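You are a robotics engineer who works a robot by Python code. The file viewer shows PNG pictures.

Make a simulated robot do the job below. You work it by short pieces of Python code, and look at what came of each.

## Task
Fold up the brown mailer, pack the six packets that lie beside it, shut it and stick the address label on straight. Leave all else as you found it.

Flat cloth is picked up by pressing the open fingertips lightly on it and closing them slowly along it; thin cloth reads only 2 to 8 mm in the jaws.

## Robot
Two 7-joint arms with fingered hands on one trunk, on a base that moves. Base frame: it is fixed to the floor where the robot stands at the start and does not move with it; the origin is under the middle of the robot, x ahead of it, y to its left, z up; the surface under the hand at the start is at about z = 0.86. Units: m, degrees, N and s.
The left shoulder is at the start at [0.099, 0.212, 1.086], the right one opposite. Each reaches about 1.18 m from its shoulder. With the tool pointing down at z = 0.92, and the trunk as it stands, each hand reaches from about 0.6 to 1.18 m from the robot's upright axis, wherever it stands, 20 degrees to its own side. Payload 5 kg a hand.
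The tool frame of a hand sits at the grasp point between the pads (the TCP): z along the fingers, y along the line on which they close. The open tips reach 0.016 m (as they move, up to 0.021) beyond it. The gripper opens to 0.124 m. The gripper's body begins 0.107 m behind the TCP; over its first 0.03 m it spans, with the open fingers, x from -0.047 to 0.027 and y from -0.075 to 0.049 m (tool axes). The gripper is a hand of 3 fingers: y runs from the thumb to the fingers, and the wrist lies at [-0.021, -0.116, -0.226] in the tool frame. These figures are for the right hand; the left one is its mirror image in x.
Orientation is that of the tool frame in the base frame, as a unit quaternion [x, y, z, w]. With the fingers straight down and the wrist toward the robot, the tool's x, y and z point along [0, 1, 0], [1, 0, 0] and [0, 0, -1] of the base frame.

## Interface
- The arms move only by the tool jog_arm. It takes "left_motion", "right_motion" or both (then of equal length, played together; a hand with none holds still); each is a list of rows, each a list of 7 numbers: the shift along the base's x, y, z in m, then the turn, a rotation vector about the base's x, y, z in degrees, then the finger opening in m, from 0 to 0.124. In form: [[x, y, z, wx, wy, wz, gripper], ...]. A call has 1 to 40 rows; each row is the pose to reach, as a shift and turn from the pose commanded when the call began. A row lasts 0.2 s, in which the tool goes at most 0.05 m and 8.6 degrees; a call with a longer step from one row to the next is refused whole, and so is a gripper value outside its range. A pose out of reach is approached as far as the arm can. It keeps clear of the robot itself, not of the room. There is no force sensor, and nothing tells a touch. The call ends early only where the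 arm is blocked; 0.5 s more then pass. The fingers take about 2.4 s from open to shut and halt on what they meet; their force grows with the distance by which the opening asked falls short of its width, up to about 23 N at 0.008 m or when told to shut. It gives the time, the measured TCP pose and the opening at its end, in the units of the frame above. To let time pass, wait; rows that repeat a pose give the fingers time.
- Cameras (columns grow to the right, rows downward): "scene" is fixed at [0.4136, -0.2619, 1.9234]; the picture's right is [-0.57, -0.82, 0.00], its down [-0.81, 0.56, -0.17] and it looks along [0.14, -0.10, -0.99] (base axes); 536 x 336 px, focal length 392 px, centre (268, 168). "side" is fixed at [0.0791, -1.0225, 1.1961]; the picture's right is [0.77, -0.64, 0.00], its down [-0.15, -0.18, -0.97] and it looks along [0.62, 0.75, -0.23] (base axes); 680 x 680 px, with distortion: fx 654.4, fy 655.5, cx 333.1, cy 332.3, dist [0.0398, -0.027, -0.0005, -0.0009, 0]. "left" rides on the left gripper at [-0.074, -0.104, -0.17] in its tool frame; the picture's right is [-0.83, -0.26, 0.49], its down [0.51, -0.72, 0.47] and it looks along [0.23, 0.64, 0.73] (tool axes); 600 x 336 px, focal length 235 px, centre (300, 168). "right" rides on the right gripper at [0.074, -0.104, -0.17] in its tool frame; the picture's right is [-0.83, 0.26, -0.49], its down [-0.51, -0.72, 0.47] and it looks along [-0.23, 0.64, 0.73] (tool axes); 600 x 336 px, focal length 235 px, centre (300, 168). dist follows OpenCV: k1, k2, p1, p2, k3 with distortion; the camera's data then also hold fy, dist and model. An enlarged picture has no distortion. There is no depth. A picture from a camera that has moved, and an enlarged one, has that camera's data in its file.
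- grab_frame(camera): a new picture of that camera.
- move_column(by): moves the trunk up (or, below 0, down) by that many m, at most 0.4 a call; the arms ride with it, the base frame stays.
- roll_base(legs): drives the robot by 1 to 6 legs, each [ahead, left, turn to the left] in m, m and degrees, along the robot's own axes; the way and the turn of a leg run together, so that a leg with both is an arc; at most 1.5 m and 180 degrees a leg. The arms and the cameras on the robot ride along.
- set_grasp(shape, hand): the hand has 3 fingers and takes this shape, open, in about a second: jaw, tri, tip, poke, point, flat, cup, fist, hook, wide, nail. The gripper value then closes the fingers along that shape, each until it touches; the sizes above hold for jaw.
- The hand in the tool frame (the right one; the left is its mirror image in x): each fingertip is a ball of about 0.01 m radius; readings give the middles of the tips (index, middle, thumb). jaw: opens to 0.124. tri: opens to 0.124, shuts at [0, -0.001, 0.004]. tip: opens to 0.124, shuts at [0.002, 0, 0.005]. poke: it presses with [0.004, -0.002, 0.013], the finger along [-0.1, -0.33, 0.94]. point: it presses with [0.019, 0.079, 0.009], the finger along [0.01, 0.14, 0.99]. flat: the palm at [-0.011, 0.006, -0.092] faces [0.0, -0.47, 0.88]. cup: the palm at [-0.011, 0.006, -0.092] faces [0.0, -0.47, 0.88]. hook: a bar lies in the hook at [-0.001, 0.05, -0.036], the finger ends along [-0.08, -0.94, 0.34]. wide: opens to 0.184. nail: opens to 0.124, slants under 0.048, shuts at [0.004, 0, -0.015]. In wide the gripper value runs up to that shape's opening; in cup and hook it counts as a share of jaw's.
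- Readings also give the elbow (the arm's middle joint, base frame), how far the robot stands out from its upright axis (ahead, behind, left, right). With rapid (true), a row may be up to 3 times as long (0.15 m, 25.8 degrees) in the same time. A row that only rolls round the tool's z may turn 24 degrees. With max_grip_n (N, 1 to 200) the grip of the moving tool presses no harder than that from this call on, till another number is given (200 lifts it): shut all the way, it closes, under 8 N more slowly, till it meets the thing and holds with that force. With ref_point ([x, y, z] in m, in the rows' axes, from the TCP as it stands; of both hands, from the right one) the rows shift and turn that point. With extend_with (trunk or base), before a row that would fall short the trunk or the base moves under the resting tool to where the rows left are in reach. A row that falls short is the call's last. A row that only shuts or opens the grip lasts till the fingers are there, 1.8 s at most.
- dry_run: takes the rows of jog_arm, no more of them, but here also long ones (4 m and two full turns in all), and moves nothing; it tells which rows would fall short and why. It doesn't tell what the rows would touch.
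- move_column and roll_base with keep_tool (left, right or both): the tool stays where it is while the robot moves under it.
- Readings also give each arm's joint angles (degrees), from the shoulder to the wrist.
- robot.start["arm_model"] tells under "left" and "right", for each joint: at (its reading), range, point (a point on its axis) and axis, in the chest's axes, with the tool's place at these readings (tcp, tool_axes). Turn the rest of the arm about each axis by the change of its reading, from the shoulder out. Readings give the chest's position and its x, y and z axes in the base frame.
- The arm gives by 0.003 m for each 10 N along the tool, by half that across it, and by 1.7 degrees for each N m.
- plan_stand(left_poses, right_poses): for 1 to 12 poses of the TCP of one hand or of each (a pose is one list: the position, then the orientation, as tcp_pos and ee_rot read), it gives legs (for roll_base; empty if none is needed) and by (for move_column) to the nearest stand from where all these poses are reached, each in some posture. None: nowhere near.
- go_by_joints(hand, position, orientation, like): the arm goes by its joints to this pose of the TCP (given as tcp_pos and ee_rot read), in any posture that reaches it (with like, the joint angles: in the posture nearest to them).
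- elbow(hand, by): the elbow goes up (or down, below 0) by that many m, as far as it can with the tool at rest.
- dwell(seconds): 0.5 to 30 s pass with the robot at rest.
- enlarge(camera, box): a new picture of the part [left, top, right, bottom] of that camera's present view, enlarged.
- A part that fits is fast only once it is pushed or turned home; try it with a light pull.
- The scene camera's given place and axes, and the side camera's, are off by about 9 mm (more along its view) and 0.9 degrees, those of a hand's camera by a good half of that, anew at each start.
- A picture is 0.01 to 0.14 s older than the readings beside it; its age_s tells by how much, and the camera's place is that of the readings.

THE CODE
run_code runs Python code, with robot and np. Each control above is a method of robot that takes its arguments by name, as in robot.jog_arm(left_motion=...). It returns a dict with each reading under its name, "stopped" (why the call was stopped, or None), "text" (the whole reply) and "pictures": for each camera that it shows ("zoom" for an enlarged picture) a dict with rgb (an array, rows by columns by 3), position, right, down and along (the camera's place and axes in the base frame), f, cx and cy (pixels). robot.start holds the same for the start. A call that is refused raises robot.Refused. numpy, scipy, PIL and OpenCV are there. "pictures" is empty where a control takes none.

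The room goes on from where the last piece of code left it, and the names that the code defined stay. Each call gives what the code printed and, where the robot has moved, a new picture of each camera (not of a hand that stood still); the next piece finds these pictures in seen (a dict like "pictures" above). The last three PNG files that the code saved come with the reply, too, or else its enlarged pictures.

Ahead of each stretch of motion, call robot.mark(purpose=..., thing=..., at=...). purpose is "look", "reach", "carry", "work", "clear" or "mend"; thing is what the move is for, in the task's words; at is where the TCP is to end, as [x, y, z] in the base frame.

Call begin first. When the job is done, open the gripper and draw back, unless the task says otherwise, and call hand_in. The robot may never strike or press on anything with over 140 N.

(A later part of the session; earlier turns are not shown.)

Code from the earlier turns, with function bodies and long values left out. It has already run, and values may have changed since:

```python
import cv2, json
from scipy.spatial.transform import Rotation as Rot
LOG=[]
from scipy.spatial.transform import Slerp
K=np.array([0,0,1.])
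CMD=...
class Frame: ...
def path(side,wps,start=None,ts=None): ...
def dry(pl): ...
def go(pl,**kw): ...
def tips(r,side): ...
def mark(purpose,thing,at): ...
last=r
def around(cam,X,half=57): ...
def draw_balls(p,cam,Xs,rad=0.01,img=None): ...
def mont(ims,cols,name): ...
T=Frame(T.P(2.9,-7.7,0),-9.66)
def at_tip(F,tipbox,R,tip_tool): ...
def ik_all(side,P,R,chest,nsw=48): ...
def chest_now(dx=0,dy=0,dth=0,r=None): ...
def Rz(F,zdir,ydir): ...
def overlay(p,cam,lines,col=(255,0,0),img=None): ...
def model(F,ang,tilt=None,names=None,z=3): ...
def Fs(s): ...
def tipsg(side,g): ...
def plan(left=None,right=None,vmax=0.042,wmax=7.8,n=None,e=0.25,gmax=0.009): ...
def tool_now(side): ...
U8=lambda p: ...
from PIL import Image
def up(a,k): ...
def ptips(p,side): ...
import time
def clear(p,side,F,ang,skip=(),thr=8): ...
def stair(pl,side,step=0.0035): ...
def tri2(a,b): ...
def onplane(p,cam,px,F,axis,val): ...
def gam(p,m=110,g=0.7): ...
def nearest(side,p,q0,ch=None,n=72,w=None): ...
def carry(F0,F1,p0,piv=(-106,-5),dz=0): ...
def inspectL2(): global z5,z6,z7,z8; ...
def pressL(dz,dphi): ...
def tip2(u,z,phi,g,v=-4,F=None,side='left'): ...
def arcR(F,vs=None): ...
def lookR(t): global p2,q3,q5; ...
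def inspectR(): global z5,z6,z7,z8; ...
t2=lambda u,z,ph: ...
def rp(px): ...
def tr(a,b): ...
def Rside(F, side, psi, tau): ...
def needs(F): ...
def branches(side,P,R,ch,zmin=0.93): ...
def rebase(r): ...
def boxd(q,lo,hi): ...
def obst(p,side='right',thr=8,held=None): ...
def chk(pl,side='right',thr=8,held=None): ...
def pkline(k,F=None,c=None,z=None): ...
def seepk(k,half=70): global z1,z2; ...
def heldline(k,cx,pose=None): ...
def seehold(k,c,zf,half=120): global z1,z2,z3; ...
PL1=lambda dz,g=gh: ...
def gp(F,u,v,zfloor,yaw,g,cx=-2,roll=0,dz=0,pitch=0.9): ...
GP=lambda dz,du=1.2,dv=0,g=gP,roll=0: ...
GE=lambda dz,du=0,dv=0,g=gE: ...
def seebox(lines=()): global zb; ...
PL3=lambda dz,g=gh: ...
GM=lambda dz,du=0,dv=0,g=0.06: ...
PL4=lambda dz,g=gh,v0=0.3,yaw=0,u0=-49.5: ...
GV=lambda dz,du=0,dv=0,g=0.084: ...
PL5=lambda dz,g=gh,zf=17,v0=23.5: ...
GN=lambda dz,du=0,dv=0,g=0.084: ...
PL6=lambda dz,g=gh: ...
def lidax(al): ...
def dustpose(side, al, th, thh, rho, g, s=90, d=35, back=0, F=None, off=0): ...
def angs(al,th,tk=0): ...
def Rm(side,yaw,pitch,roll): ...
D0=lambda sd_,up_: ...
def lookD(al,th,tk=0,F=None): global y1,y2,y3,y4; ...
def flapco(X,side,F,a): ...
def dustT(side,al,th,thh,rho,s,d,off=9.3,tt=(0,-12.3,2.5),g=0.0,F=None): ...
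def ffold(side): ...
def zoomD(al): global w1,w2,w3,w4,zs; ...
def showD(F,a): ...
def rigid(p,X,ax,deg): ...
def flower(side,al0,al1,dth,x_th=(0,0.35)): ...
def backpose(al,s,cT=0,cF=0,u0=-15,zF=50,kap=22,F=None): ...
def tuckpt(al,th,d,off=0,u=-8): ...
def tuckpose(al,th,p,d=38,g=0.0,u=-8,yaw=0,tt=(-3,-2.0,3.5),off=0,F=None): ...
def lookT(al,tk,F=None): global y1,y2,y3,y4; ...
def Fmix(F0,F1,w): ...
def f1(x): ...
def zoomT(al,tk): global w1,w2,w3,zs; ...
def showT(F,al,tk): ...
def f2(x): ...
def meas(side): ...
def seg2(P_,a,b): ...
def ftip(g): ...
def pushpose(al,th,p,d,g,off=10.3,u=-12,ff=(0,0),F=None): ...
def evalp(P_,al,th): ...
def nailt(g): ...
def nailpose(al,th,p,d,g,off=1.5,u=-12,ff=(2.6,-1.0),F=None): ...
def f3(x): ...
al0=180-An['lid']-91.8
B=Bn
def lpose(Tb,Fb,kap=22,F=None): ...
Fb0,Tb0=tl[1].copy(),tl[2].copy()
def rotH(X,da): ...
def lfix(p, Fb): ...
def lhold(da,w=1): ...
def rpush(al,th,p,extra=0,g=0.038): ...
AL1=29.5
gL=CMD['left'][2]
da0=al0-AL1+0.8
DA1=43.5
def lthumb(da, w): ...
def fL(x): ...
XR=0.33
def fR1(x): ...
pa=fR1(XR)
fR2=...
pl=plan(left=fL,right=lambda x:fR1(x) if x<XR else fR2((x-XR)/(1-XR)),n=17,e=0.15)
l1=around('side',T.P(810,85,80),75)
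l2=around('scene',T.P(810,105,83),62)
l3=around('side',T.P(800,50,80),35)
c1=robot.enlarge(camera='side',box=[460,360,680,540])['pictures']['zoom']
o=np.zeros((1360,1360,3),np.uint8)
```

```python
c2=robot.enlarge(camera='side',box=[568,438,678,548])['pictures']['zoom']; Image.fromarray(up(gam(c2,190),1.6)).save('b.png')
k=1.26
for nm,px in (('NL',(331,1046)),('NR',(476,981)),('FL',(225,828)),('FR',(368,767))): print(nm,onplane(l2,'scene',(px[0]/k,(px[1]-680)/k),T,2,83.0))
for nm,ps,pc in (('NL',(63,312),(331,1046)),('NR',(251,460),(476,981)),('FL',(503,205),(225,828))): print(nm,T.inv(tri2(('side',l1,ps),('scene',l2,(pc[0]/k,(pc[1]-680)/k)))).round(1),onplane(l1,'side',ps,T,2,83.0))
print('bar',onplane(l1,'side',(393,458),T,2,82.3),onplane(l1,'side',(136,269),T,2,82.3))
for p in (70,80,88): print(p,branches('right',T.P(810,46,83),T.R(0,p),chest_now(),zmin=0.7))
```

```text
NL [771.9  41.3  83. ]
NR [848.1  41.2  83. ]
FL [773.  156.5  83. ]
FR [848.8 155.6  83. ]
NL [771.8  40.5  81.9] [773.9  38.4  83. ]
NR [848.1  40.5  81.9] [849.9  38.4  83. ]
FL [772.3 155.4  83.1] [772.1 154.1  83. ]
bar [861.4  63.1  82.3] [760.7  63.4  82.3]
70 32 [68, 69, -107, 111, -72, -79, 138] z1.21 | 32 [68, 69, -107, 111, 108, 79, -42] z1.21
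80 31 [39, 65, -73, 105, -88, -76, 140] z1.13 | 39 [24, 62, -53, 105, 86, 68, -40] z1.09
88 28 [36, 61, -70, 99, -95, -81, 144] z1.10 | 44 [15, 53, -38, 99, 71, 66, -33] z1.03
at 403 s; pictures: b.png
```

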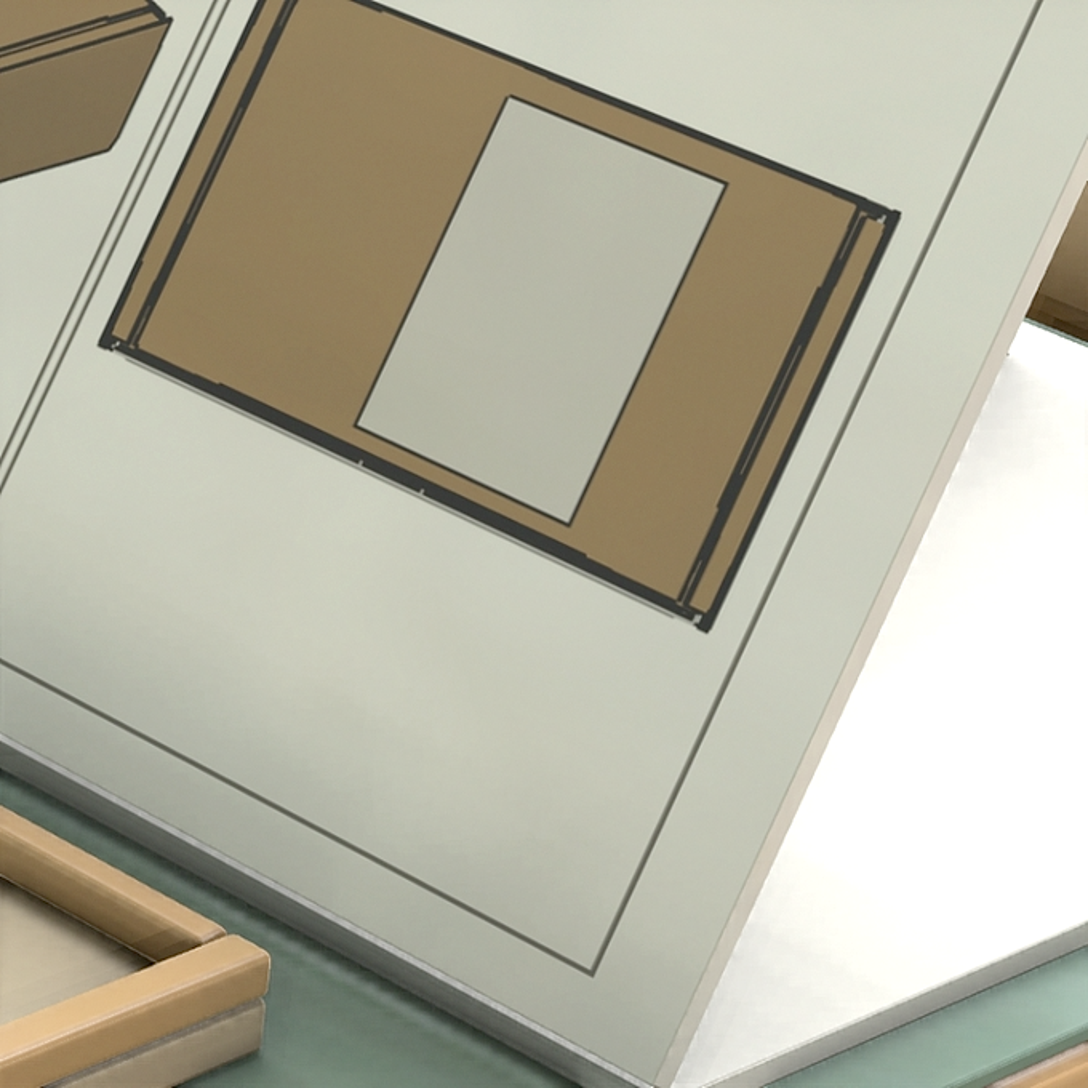

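```python
Hh=cv2.getPerspectiveTransform(np.float32([(1101,971),(1295,1047),(1236,1179),(1046,1088)]),np.float32([(-109.3,68.3),(109.3,68.3),(109.3,-68.3),(-109.3,-68.3)]))
print(cv2.perspectiveTransform(np.float32([[(1171,1012),(1241,1039),(1193,1146),(1126,1115)]]),Hh).round(1))
pL=CMD['left']; RW=Rz(B,(np.cos(np.radians(28)),-0.10,-np.sin(np.radians(28))),(0,0.97,-0.22))
def lpress(u,v,z,g=0.004,R=None,F=None): R=R or RW; return (at_tip(F or B,(u,v,z),R,tipsg('left',g)[1]),R,g)
LW=lpress(-45,58,112); sl=Slerp([0,1],Rot.from_quat([pL[1].as_quat(),RW.as_quat()]))
WL=[(pL[0]-K*0.0016,pL[1],gL),(pL[0]-K*0.0017,pL[1],gL),(pL[0]+K*0.012+B.V*0.002,pL[1],gL),(pL[0]+K*0.038+B.V*0.003-B.U*0.008,sl(0.3),0.06),LW]
pR=CMD['right']; PREL=(at_tip(T,(810,22,83.0),T.R(0,80),(-3,-0.7,4.2)),T.R(0,80),0.024); sr=Slerp([0,1],Rot.from_quat([pR[1].as_quat(),PREL[1].as_quat()]))
print(T.inv(pR[0]),T.inv(PREL[0]))
WR=[(T.P(480,-12,100),sr(0.25),0.036),(T.P(700,-18,92),sr(0.8),0.028),(T.P(790,-4,85),sr(1),0.024),PREL]
pl=plan(left=path('left',WL,ts=[1.5,2.6,5,8,15]),right=path('right',WR,ts=[3,8.5,12,15]),e=0.2,gmax=0.011); stair(pl,'left'); stair(pl,'right'); print(len(pl['left']))
q=np.array(last['right_joint angles'],float); ch=chest_now()
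for i,(a,b) in enumerate(zip(pl['left'],pl['right'])):
    s=nearest('right',b,q,ch); q=s[1]
    print(i,B.inv(ptips(a,'left'))[1:].round(1).tolist(),round(a[2],3),clear(a,'left',B,angs(0,90,90),thr=5),'|',T.inv(b[0]).round(0),round(b[2],3),q.round(0),[c for c in obst(b,'right',12) if 'disp' in c or 'label' in c or 'card' in c],clear(b,'right',B,angs(0,90,90),thr=14))
r_=dry(pl)
```

```text
[[[-18.6  55.4]
  [ 58.6  56.3]
  [ 59.  -57.6]
  [-16.2 -58.1]]]
[391.4764  10.7631  92.1675] [807.      17.9854  84.4187]
18
0 [[-11.6, 79.3, 49.8], [-11.7, -8.6, 75.0]] 0.069 ['md-back 2', 'th-lid -1'] | [401.   7.  94.] 0.038 [ 17.  14. -49. 117. -74. -56.  73.] [] []
1 [[-11.6, 79.3, 49.1], [-11.7, -8.6, 74.2]] 0.069 ['md-back 2', 'th-lid -2'] | [418.   1.  96.] 0.038 [ 17.  17. -50. 119. -74. -57.  75.] [] []
2 [[-11.6, 79.3, 48.7], [-11.7, -8.6, 73.9]] 0.069 ['md-back 2', 'th-lid -2'] | [444.  -6.  99.] 0.038 [ 16.  21. -49. 120. -76. -56.  78.] [] []
3 [[-11.6, 79.3, 48.9], [-11.7, -8.6, 74.0]] 0.069 ['md-back 2', 'th-lid -2'] | [473. -11. 100.] 0.038 [ 14.  24. -47. 122. -78. -55.  82.] [] []
4 [[-11.6, 80.1, 53.1], [-11.7, -7.8, 78.3]] 0.069 ['md-back 3', 'th-lid 2'] | [507. -13. 100.] 0.038 [ 12.  27. -44. 123. -80. -53.  87.] [] []
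5 [[-11.6, 81.1, 60.1], [-11.7, -6.8, 85.3]] 0.069 ['md-back 5'] | [546. -15.  99.] 0.034 [ 13.  34. -45. 123. -82. -55.  94.] [] []
6 [[-12.4, 81.4, 67.2], [-12.2, -6.3, 92.9]] 0.069 [] | [586. -17.  97.] 0.034 [ 13.  40. -46. 123. -84. -57. 101.] [] []
7 [[-15.5, 79.0, 76.5], [-14.5, -3.7, 102.4]] 0.064 [] | [627. -18.  96.] 0.034 [ 15.  47. -48. 122. -86. -61. 109.] [] []
8 [[-19.2, 79.1, 84.7], [-17.6, -3.4, 111.3]] 0.064 [] | [665. -18.  94.] 0.029 [ 12.  50. -45. 120. -90. -61. 115.] [] []
9 [[-22.6, 75.1, 90.3], [-20.4, 0.9, 116.4]] 0.056 [] | [698. -18.  92.] 0.029 [ 11.  53. -44. 118. -93. -62. 122.] [] []
10 [[-25.8, 71.7, 95.1], [-23.1, 5.3, 120.5]] 0.049 [] | [728. -17.  90.] 0.029 [ 11.  56. -44. 117. -94. -64. 127.] [] []
11 [[-28.9, 68.7, 99.5], [-25.8, 10.0, 124.2]] 0.041 [] | [756. -13.  88.] 0.024 [ 12.  59. -45. 114. -95. -66. 131.] [] []
12 [[-32.1, 66.0, 103.4], [-28.3, 14.9, 127.3]] 0.034 [] | [779.  -8.  86.] 0.024 [ 10.  59. -41. 112. -98. -65. 136.] [] []
13 [[-35.3, 63.6, 106.7], [-30.8, 20.1, 129.7]] 0.026 [] | [792.  -3.  85.] 0.024 [  9.  59. -40. 110. -99. -65. 138.] [] []
14 [[-38.5, 61.5, 109.3], [-33.3, 25.6, 131.3]] 0.019 [] | [799.   3.  85.] 0.024 [ 10.  59. -39. 109. -99. -64. 139.] [] []
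15 [[-41.5, 59.7, 111.0], [-35.7, 30.8, 131.9]] 0.012 [] | [804.  10.  84.] 0.024 [ 10.  59. -39. 109. -99. -64. 140.] [] []
16 [[-43.7, 57.2, 111.9], [-37.2, 36.1, 131.4]] 0.004 [] | [807.  15.  84.] 0.024 [ 11.  59. -40. 108. -99. -64. 140.] [] []
17 [[-45.0, 58.0, 112.0], [-38.4, 36.9, 131.5]] 0.004 [] | [807.  18.  84.] 0.024 [ 12.  59. -40. 108. -98. -64. 140.] ['nail-label 12'] []
18 rows: every row is in reach
left fingertips at the last pose, as now bent (base frame): [[0.674, -0.203, 0.985], [0.672, -0.19, 0.963], [0.589, -0.179, 0.997]]
right fingertips at the last pose, as now bent (base frame): [[0.411, -0.591, 0.97], [0.406, -0.614, 0.971], [0.399, -0.598, 0.913]]
at 403 s; pictures: scene, side
```

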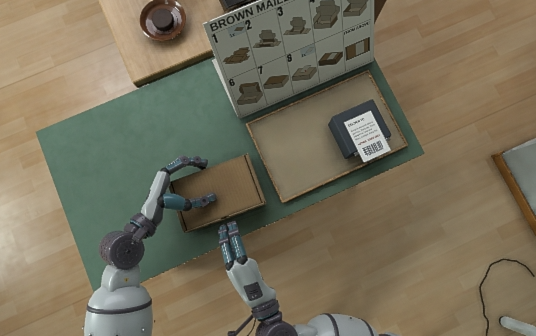

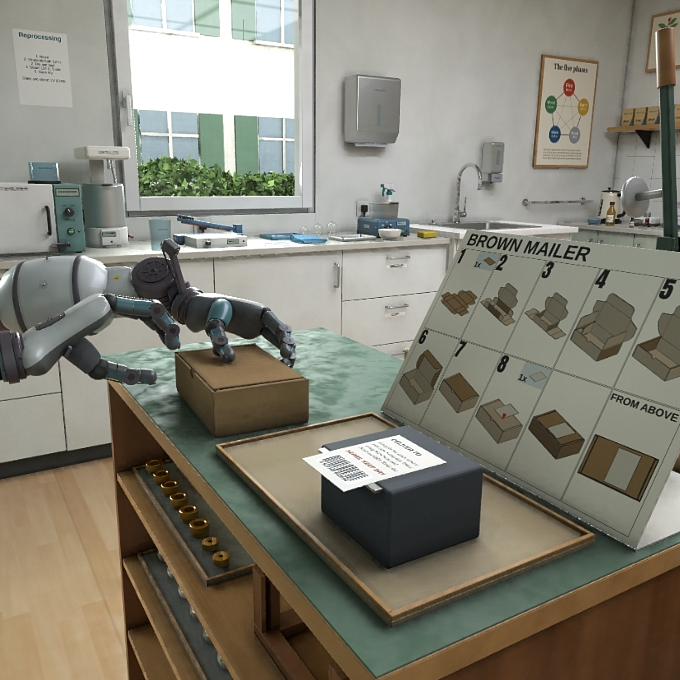

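```python
s=nearest('right',PREL,q,ch); print(s[2],last['right_elbow'],PREL[0]+PREL[1].apply([-.021,-.116,-.226]))
E=np.array([np.array(l['right_elbow']) for l in LOG if 'right_elbow' in l]); i=np.argsort(np.linalg.norm(E-s[2],axis=1))[:3]; print(E[i]); print(E[np.argsort(E[:,1])[:3]])
for sw in ik_all('right',PREL[0],PREL[1],ch,24):
    if sw[1][5]<0 and sw[0]>10: print(int(sw[0]),sw[1].round(0),sw[2].round(2))
```

```text
[-0.1945 -0.7507  1.0757] [-0.1015, -0.4478, 0.8723] [ 0.1564 -0.5781  0.8677]
[[-0.047  -0.6307  0.9608]
 [-0.0448 -0.631   0.9605]
 [ 0.0184 -0.6844  1.0308]]
[[ 0.0184 -0.6844  1.0308]
 [ 0.0347 -0.6837  1.043 ]
 [ 0.0347 -0.6837  1.043 ]]
11 [  85.   61. -135.  108.  -73. -101.  143.] [ 0.02 -0.79  1.23]
25 [  62.   67. -105.  108.  -82.  -89.  140.] [-0.06 -0.8   1.18]
32 [ 33.  66. -68. 108. -90. -77. 139.] [-0.13 -0.79  1.13]
31 [ 12.  59. -40. 108. -98. -64. 140.] [-0.19 -0.75  1.08]
28 [   1.   49.  -22.  108. -109.  -52.  144.] [-0.24 -0.7   1.02]
21 [  -3.   38.  -10.  108. -122.  -41.  151.] [-0.27 -0.63  0.97]
15 [   4.   -7.   28.  108.  131.  -35. -124.] [-0.19 -0.3   0.87]
at 403 s; pictures: none, as the robot has not moved
```

```python
mark('reach','address label',T.P(807,46,84)); r=go(pl); time.sleep(0.6); print(r['right_elbow'])
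zoomT(1,90); showT(B,0,90)
LB=np.array([(771.9,40.5),(848.1,40.5),(848.6,155.4),(772.4,155.4),(771.9,40.5)]); LBw=T.P(np.c_[LB,np.full(5,82.7)])
y1=around('right',T.P(810,55,83),65); y2=around('side',T.P(810,45,83),55); y3=around('scene',T.P(810,70,83),50)
bar=T.P(np.array([(760.7,63.3,82.3),(861.4,63.3,82.3)]))
o=np.zeros((760,1360,3),np.uint8); x=up(overlay(y1,'right',[LBw,bar],img=gam(y1,200)),1.13); o[:x.shape[0],:x.shape[1]]=x; x=draw_balls(y2,'side',tips(r,'right'),img=overlay(y2,'side',[LBw,bar])); o[:680,680:]=x
x=draw_balls(y3,'scene',tips(r,'right'),img=overlay(y3,'scene',[LBw,bar])); o[400:400+x.shape[0],:x.shape[1]]=x; Image.fromarray(o).save('b.png')
```

```text
t 407.0 stopped None
  left tcp [-42.2  50.3 130.7] err [-0.5  0.3  0.3] [ 0.1 -0.2 -0.2] g 0.0056 q [50.8, 37.0, -35.4, 90.3, -97.8, 50.0, -135.8]
     tips(box) [[-33.7, 63.6, 133.2], [-44.7, 58.9, 112.6], [-39.3, 40.0, 131.6]] tool [[-8.7, 12.4, 5.0], [15.1, 12.3, 5.3], [-0.2, -10.3, 3.2]]
  right tcp [412.  -84.5  85.6] err [-2.3 -0.5  1.2] [-0.3  0.1  0.3] g 0.0237 q [8.7, 57.1, -35.4, 107.8, -100.3, -60.8, 140.8]
     tips(box) [[403.3, -76.8, 105.9], [426.9, -75.4, 106.0], [411.8, -84.6, 62.6]] tool [[8.2, 21.4, 4.5], [-15.4, 21.6, 4.3], [0.1, -22.6, 4.0]]
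[-0.2096, -0.7385, 1.0629]
at 407 s; pictures: scene, right, left, side, a.png, b.png
```

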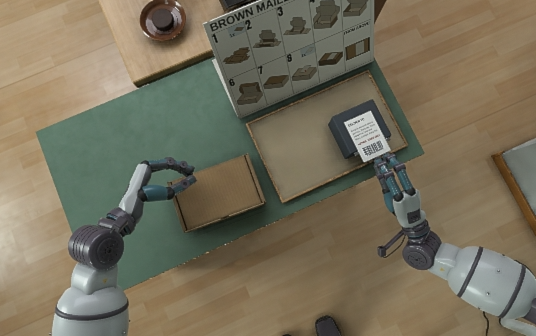

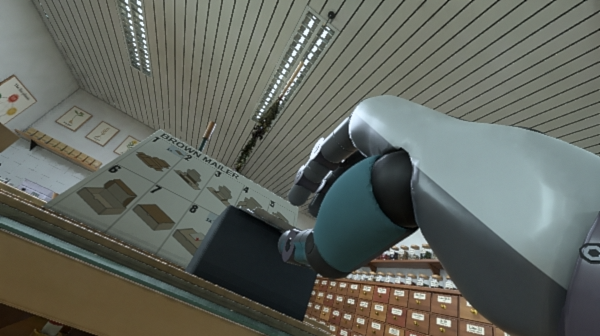

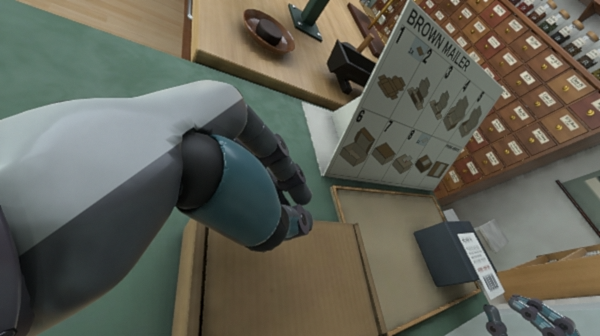

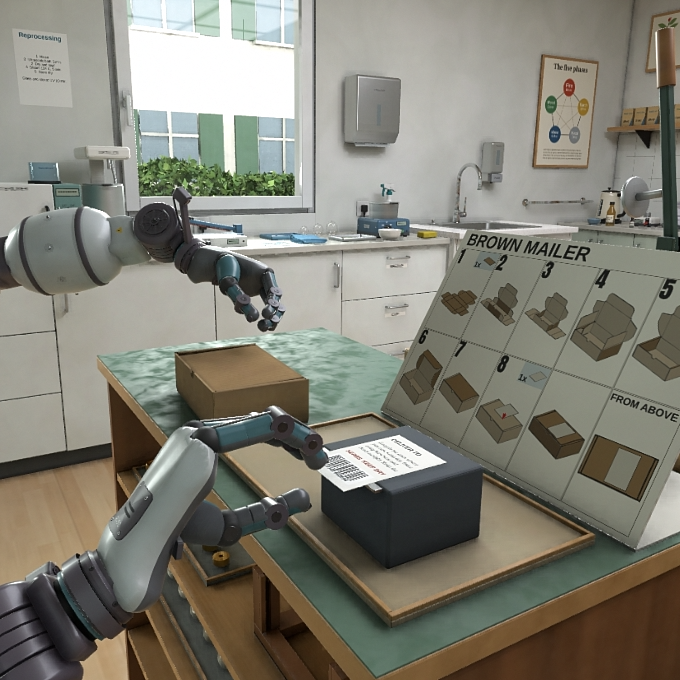

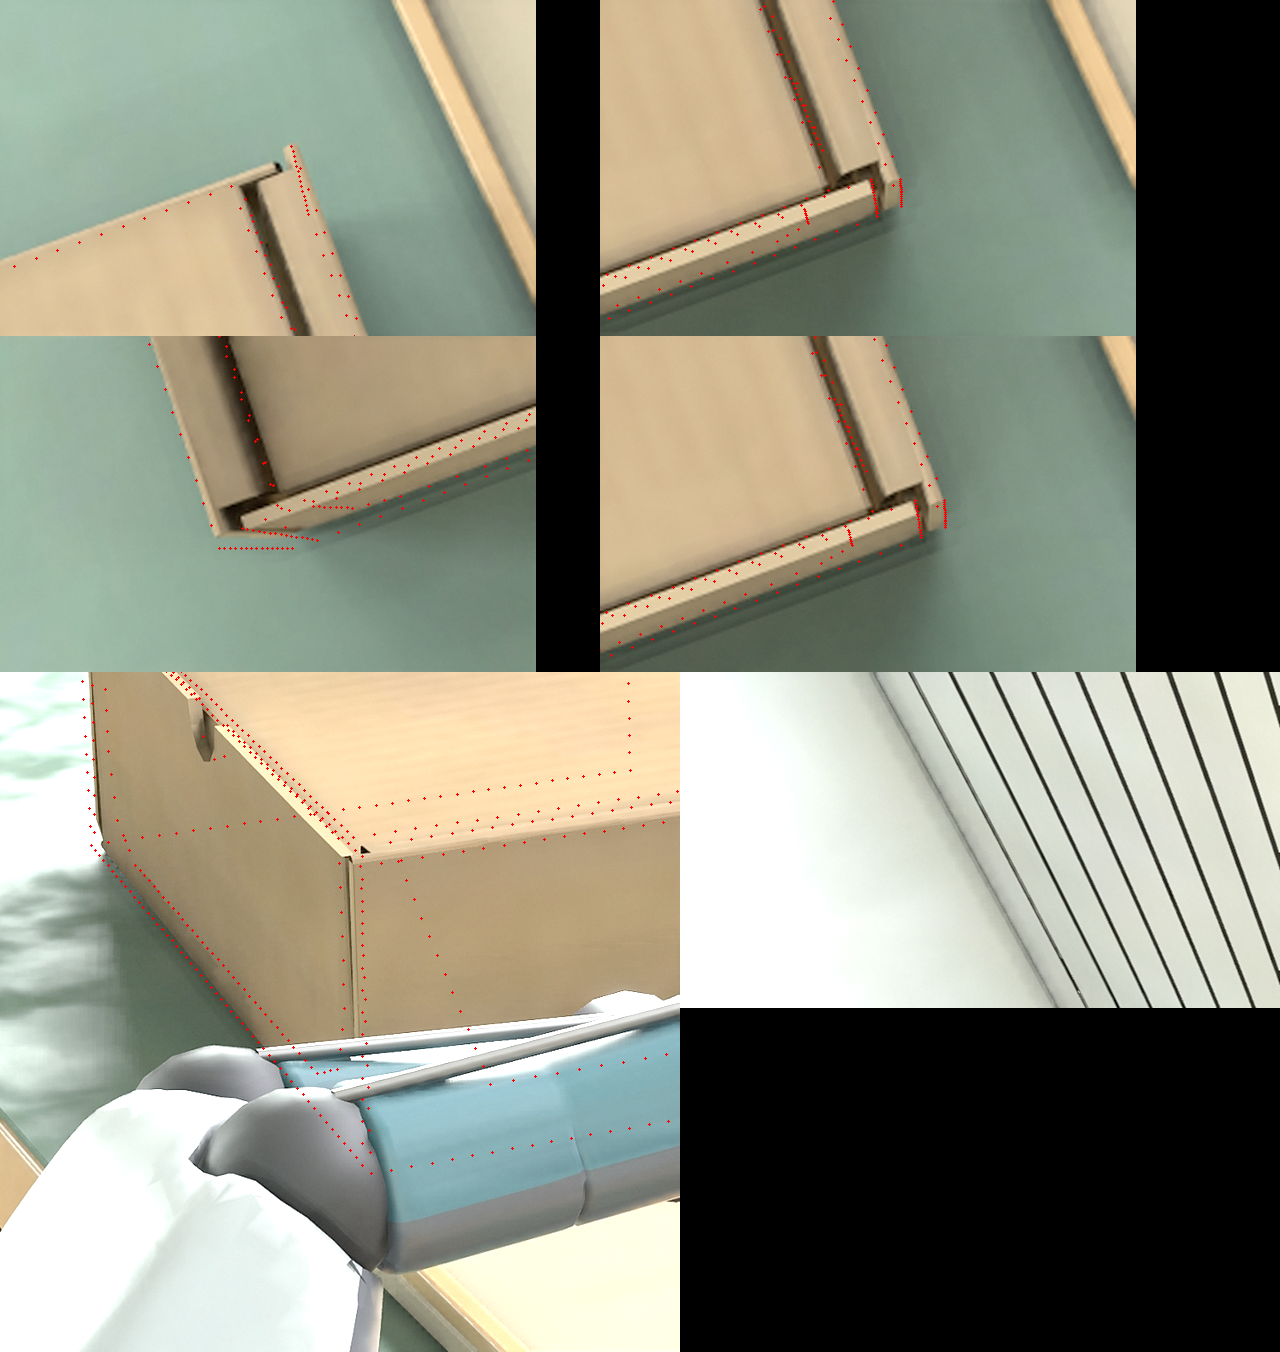

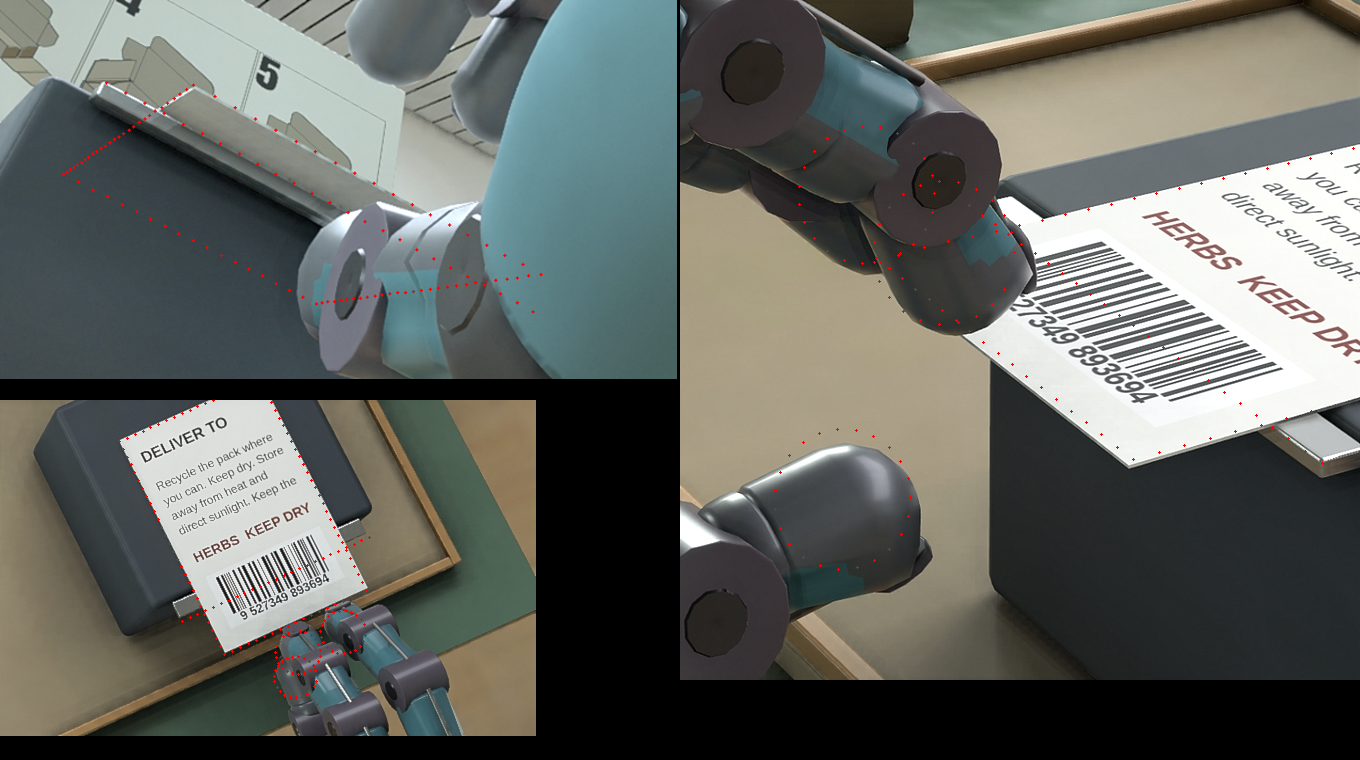

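```python
RL=T.R(0,80); TL=(-3,-0.3,4.0); PINL=(at_tip(T,(810.5,50.3,83.2),RL,TL),RL,0.012)
pl=plan(right=path('right',[PINL]),vmax=0.011,e=0.3); stair(pl,'right'); pl['right'].append((PINL[0],RL,0.0))
for p in pl['right']: print(T.inv(p[0]).round(1),round(p[2],3),[c for c in obst(p,'right',6) if 'disp' in c or 'label' in c])
r=go(pl,max_grip_n=16); time.sleep(0.5); tool_now('right')
def seeL(X,lines=(),h=75):
    global y1,y2,y3
    y1=around('right',X,h); y2=around('side',X,h); y3=around('scene',X,max(h*0.85,50))
    o=np.zeros((810,1360,3),np.uint8); x=up(overlay(y1,'right',list(lines),img=gam(y1,200)),1.13); o[:x.shape[0],:x.shape[1]]=x; o[:680,680:]=overlay(y2,'side',list(lines))
    x=up(overlay(y3,'scene',list(lines)),1.26); o[385:385+x.shape[0],:x.shape[1]]=x; Image.fromarray(o).save('b.png')
seeL(T.P(810,80,83),[LBw])
```

```text
[807.1  23.6  84.4] 0.024 []
[807.2  32.2  84.3] 0.018 []
[807.4  40.7  84.2] 0.012 ['th-label 4']
[807.5  46.4  84.2] 0.012 ['nail-disp 4', 'th-label 4']
[807.5  46.4  84.2] 0.0 ['nail-disp 1', 'th-label -2']
t 409.2 stopped None
  left tcp [-42.   49.9 130.9] err [-0.3 -0.1  0.5] [ 0.2 -0.3 -0.3] g 0.005 q [50.8, 37.0, -35.4, 90.3, -97.9, 50.0, -135.8]
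     tips(box) [[-33.5, 63.1, 133.4], [-45.3, 58.1, 113.3], [-39.1, 36.6, 132.5]] tool [[-8.7, 12.4, 5.0], [15.1, 11.8, 4.4], [-0.2, -13.3, 3.2]]
  right tcp [413.5 -55.   83.7] err [ 0.4  0.6 -0.5] [-0.3  0.2  0.1] g 0.0 q [12.1, 55.3, -35.7, 105.0, -100.4, -58.3, 141.5]
     tips(box) [[404.2, -48.3, 90.0], [428.0, -47.0, 89.9], [414.1, -52.3, 73.3]] tool [[8.9, 7.5, 6.0], [-14.9, 7.4, 5.8], [-0.8, -9.8, 4.4]]
[[9.0, 8.0, 7.0], [-15.0, 8.0, 6.0], [-0.0, -10.0, 5.0]] 0.0 [[404.0, -48.0, 91.0], [427.0, -47.0, 91.0], [413.0, -53.0, 74.0]]
at 409 s; pictures: scene, right, side, b.png
```

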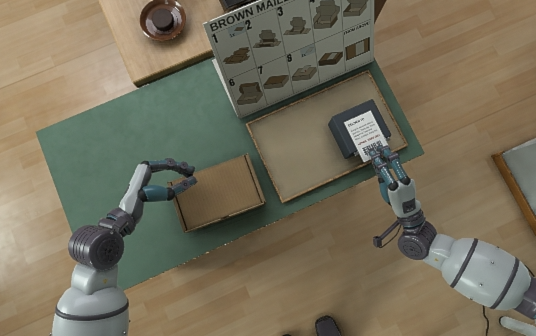

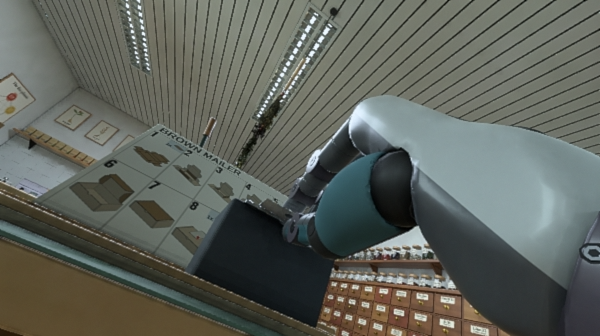

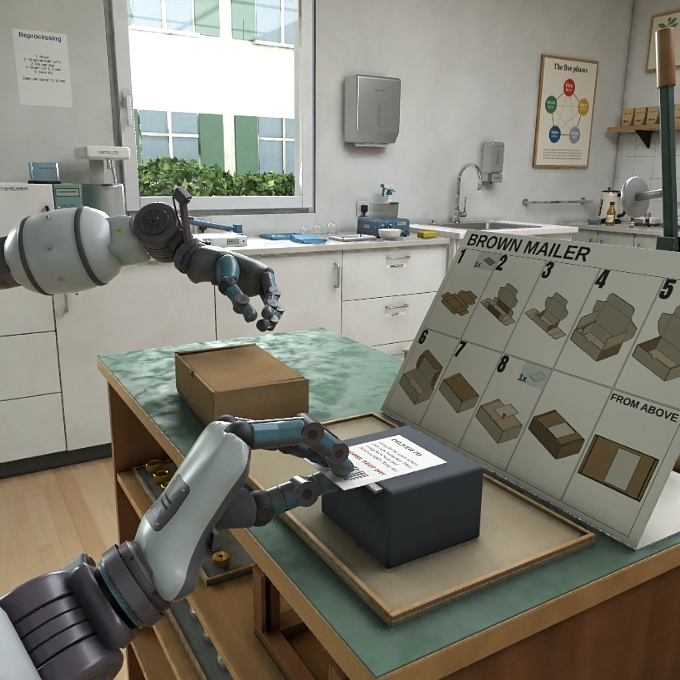

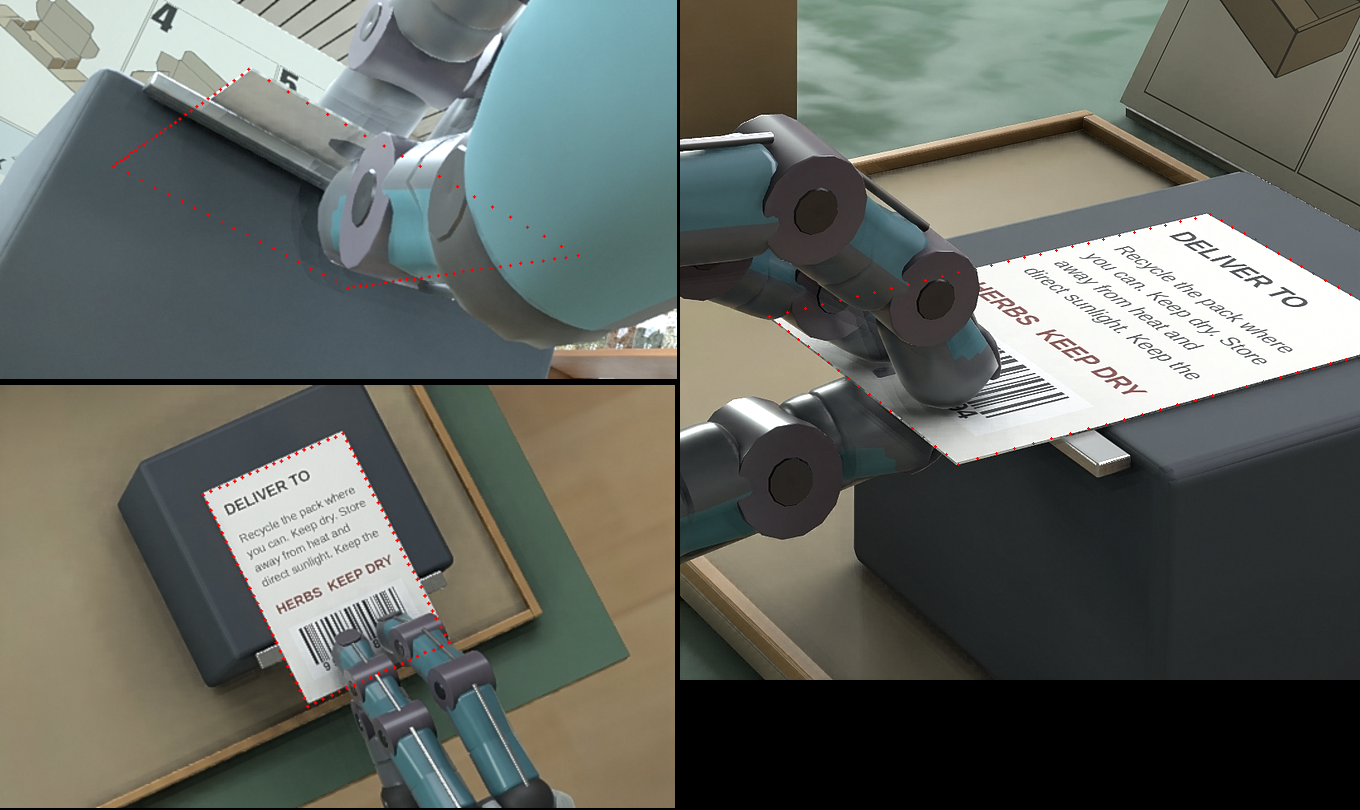

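```python
p0=CMD['right']; W1=(p0[0]-T.V*0.008+K*0.004,RL,0.0); W2=(p0[0]-T.V*0.026+K*0.030-T.U*0.004,RL,0.0)
pl=plan(right=path('right',[W1,W2],ts=[3,7]),n=7,e=0.2); mark('carry','address label',B.P(20,-48,92)); r=go(pl); time.sleep(0.5); tool_now('right')
LBt=RL.inv().apply(LBw-p0[0])
def LBnow(p=None): p=p or CMD['right']; return p[0]+p[1].apply(LBt)
seeL(LBnow()[:4].mean(0),[LBnow()],h=85)
```

```text
t 411.1 stopped None
  left tcp [-42.   50.  130.6] err [-0.3  0.1  0.2] [ 0.1 -0.2 -0.2] g 0.005 q [50.8, 37.1, -35.4, 90.3, -97.8, 50.0, -135.8]
     tips(box) [[-33.5, 63.3, 133.1], [-45.3, 58.2, 113.0], [-39.1, 36.8, 132.2]] tool [[-8.7, 12.4, 5.0], [15.1, 11.8, 4.4], [-0.2, -13.3, 3.2]]
  right tcp [410.3 -81.  115.7] err [-0.3  0.8  1.5] [-0.  -0.   0.3] g 0.0 q [8.3, 58.6, -33.6, 111.3, -97.7, -59.6, 138.0]
     tips(box) [[402.2, -75.8, 120.7], [425.0, -74.5, 121.8], [410.5, -79.7, 105.1]] tool [[7.8, 5.9, 4.7], [-15.1, 6.9, 4.3], [-0.3, -10.2, 3.1]]
[[8.0, 6.0, 4.0], [-15.0, 7.0, 4.0], [0.0, -9.0, 3.0]] 0.0 [[402.0, -77.0, 120.0], [426.0, -75.0, 121.0], [410.0, -80.0, 105.0]]
at 411 s; pictures: scene, right, side, b.png
```

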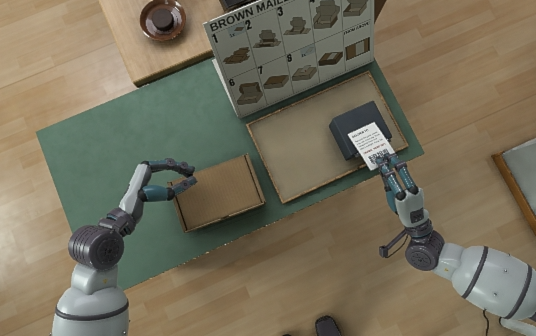

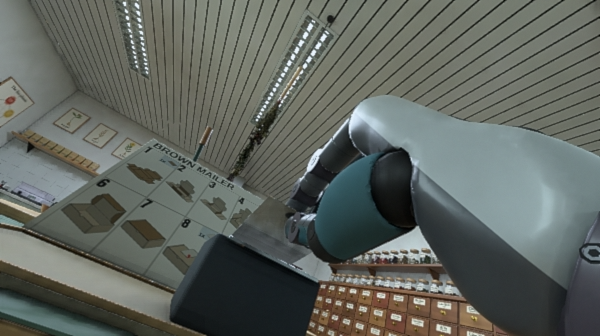

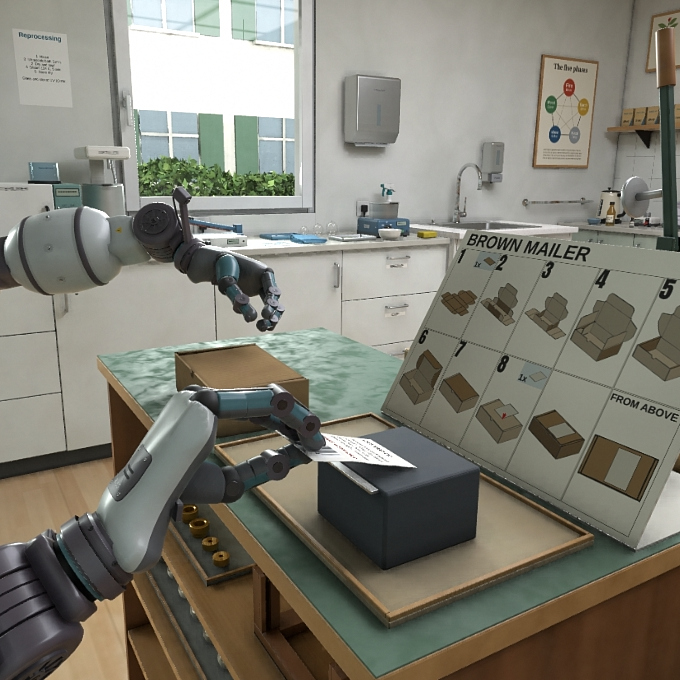

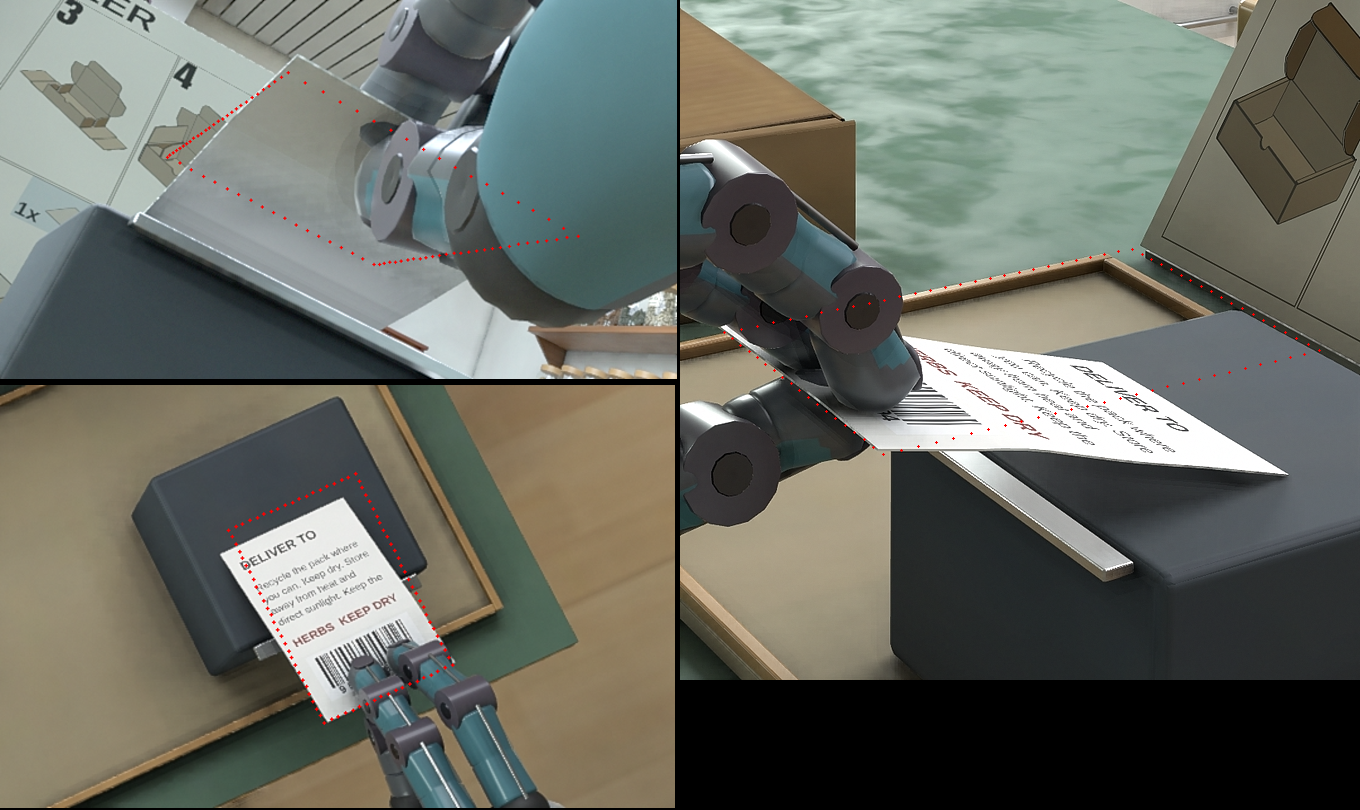

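```python
B=Frame(B.P(0,1.2,0),B.ang-0.4)
p0=CMD['right']; RH=B.R(0,80); HOV=(at_tip(B,(21,-42,132),RH,TL),RH,0.0); sr=Slerp([0,1],Rot.from_quat([RL.as_quat(),RH.as_quat()]))
WR=[(p0[0]+K*0.028-T.U*0.012-T.V*0.004,RL,0.0),(T.P(700,25,150),sr(0.3),0.0),(T.P(500,66,142),sr(0.85),0.0),HOV]
pl=plan(right=path('right',WR,ts=[2.2,6,12,15]),vmax=0.036,e=0.2); print([T.inv(p[0]).round(0).tolist() for p in pl['right']])
dry(pl); r=go(pl); time.sleep(0.9); tool_now('right'); seeL(B.P(20,5,100),model(B,angs(0,90,90),names=['lid','outR','outL','front'],z=0),h=90)
```

```text
[[803.0, 19.0, 120.0], [800.0, 18.0, 130.0], [794.0, 16.0, 140.0], [784.0, 17.0, 144.0], [764.0, 19.0, 147.0], [738.0, 21.0, 149.0], [711.0, 24.0, 150.0], [684.0, 27.0, 150.0], [654.0, 32.0, 149.0], [622.0, 39.0, 148.0], [589.0, 47.0, 147.0], [556.0, 54.0, 145.0], [524.0, 61.0, 143.0], [494.0, 67.0, 142.0], [466.0, 72.0, 139.0], [441.0, 77.0, 136.0], [423.0, 79.0, 134.0], [413.0, 81.0, 133.0]]
18 rows: every row is in reach
right fingertips at the last pose, as now bent (base frame): [[0.535, -0.214, 0.996], [0.53, -0.236, 0.997], [0.529, -0.221, 0.982]]
t 415.2 stopped None
  left tcp [-42.3  48.6 130.7] err [-0.2  0.1  0.3] [-0.  -0.  -0.2] g 0.005 q [50.8, 37.1, -35.4, 90.4, -97.9, 50.0, -135.7]
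     tips(box) [[-33.8, 61.9, 133.1], [-45.7, 56.7, 113.1], [-39.3, 35.3, 132.3]] tool [[-8.7, 12.4, 5.0], [15.1, 11.8, 4.4], [-0.2, -13.3, 3.2]]
  right tcp [ 16.5 -44.9 133.1] err [-1.5  1.   0.1] [-0.   0.2  0.3] g 0.0 q [25.9, 15.4, -49.6, 103.7, -98.8, -55.4, 98.8]
     tips(box) [[8.7, -39.3, 138.1], [31.6, -39.4, 139.1], [16.8, -43.6, 122.5]] tool [[7.8, 5.9, 4.7], [-15.1, 6.9, 4.3], [-0.3, -10.2, 3.1]]
[[8.0, 6.0, 5.0], [-14.0, 7.0, 5.0], [0.0, -9.0, 3.0]] 0.0 [[10.0, -40.0, 138.0], [32.0, -40.0, 139.0], [18.0, -44.0, 124.0]]
at 415 s; pictures: scene, right, side, b.png
```

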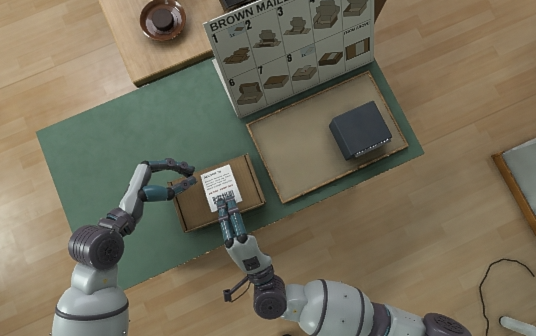

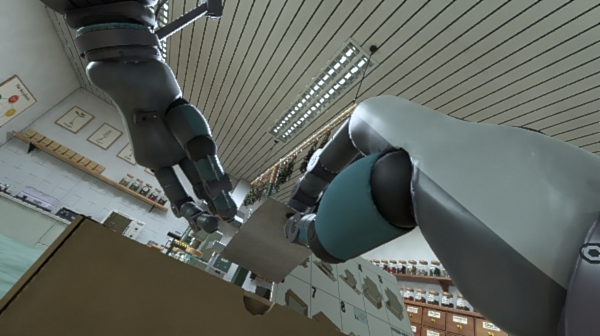

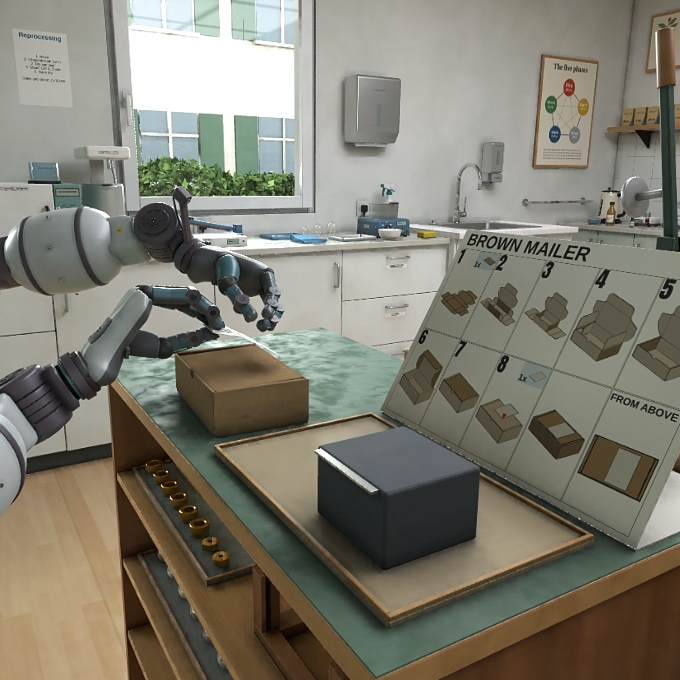

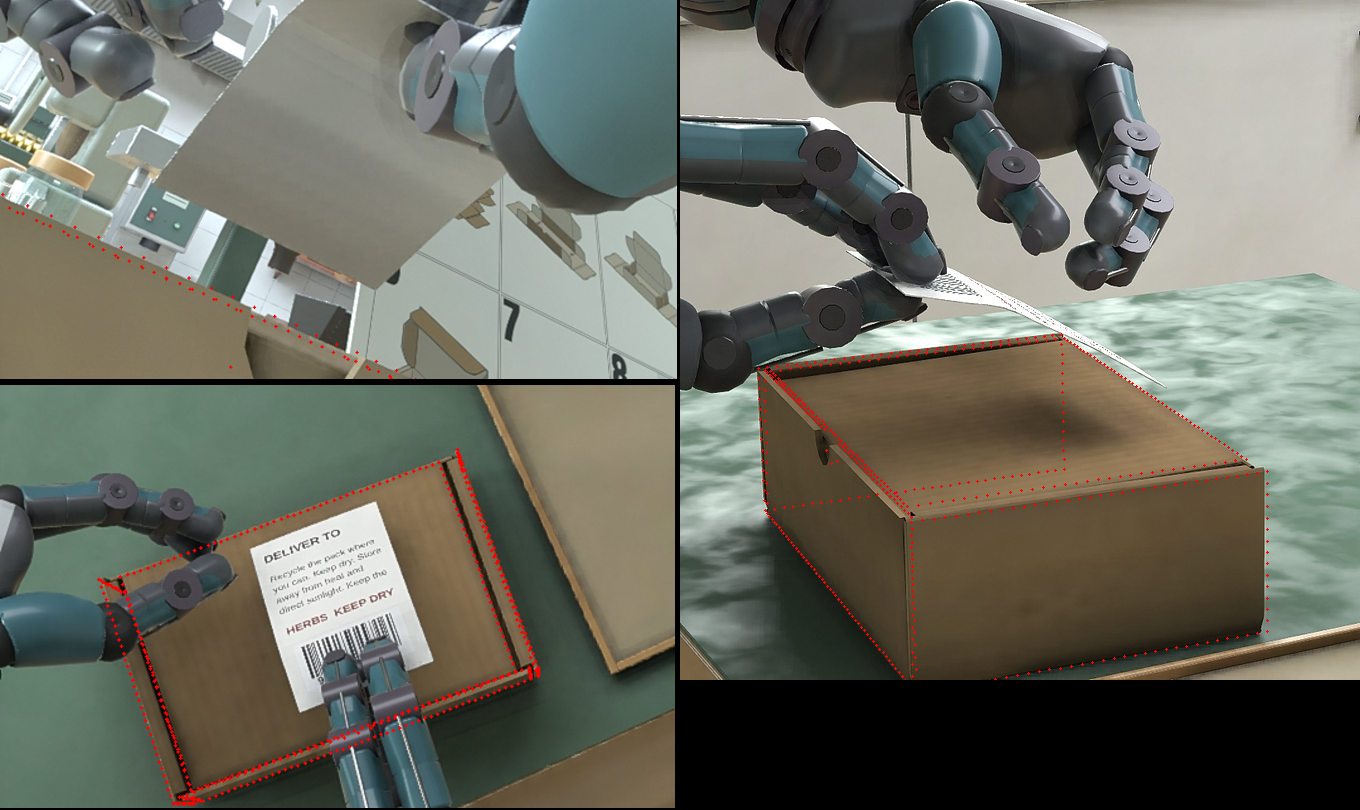

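```python
zs=[around('scene',B.P(*x),16) for x in ((-107,66,64),(107,66,64),(-107,-66,64),(107,-66,64))]
zl=[around('scene',B.P(*x),16) for x in ((-17,52,90),(59,52,90),(-17,-52,130),(59,-52,130))]
ims=[up(gam(z,200),0.82) for z in zs+zl]
w3=around('side',B.P(40,0,110),62); w1=around('right',B.P(20,20,105),75); w2=around('left',B.P(20,0,105),85)
mont([gam(z,200) for z in zs+zl],2,'a.png')
o=np.zeros((760,1360,3),np.uint8); o[:680,:680]=U8(w3); x=up(gam(w1,200),1.13); o[:x.shape[0],680:680+x.shape[1]]=x; x=up(gam(w2,230),1.13); o[380:380+x.shape[0],680:680+x.shape[1]]=x; Image.fromarray(o).save('b.png')
```

```text
at 415 s; pictures: a.png, b.png
```

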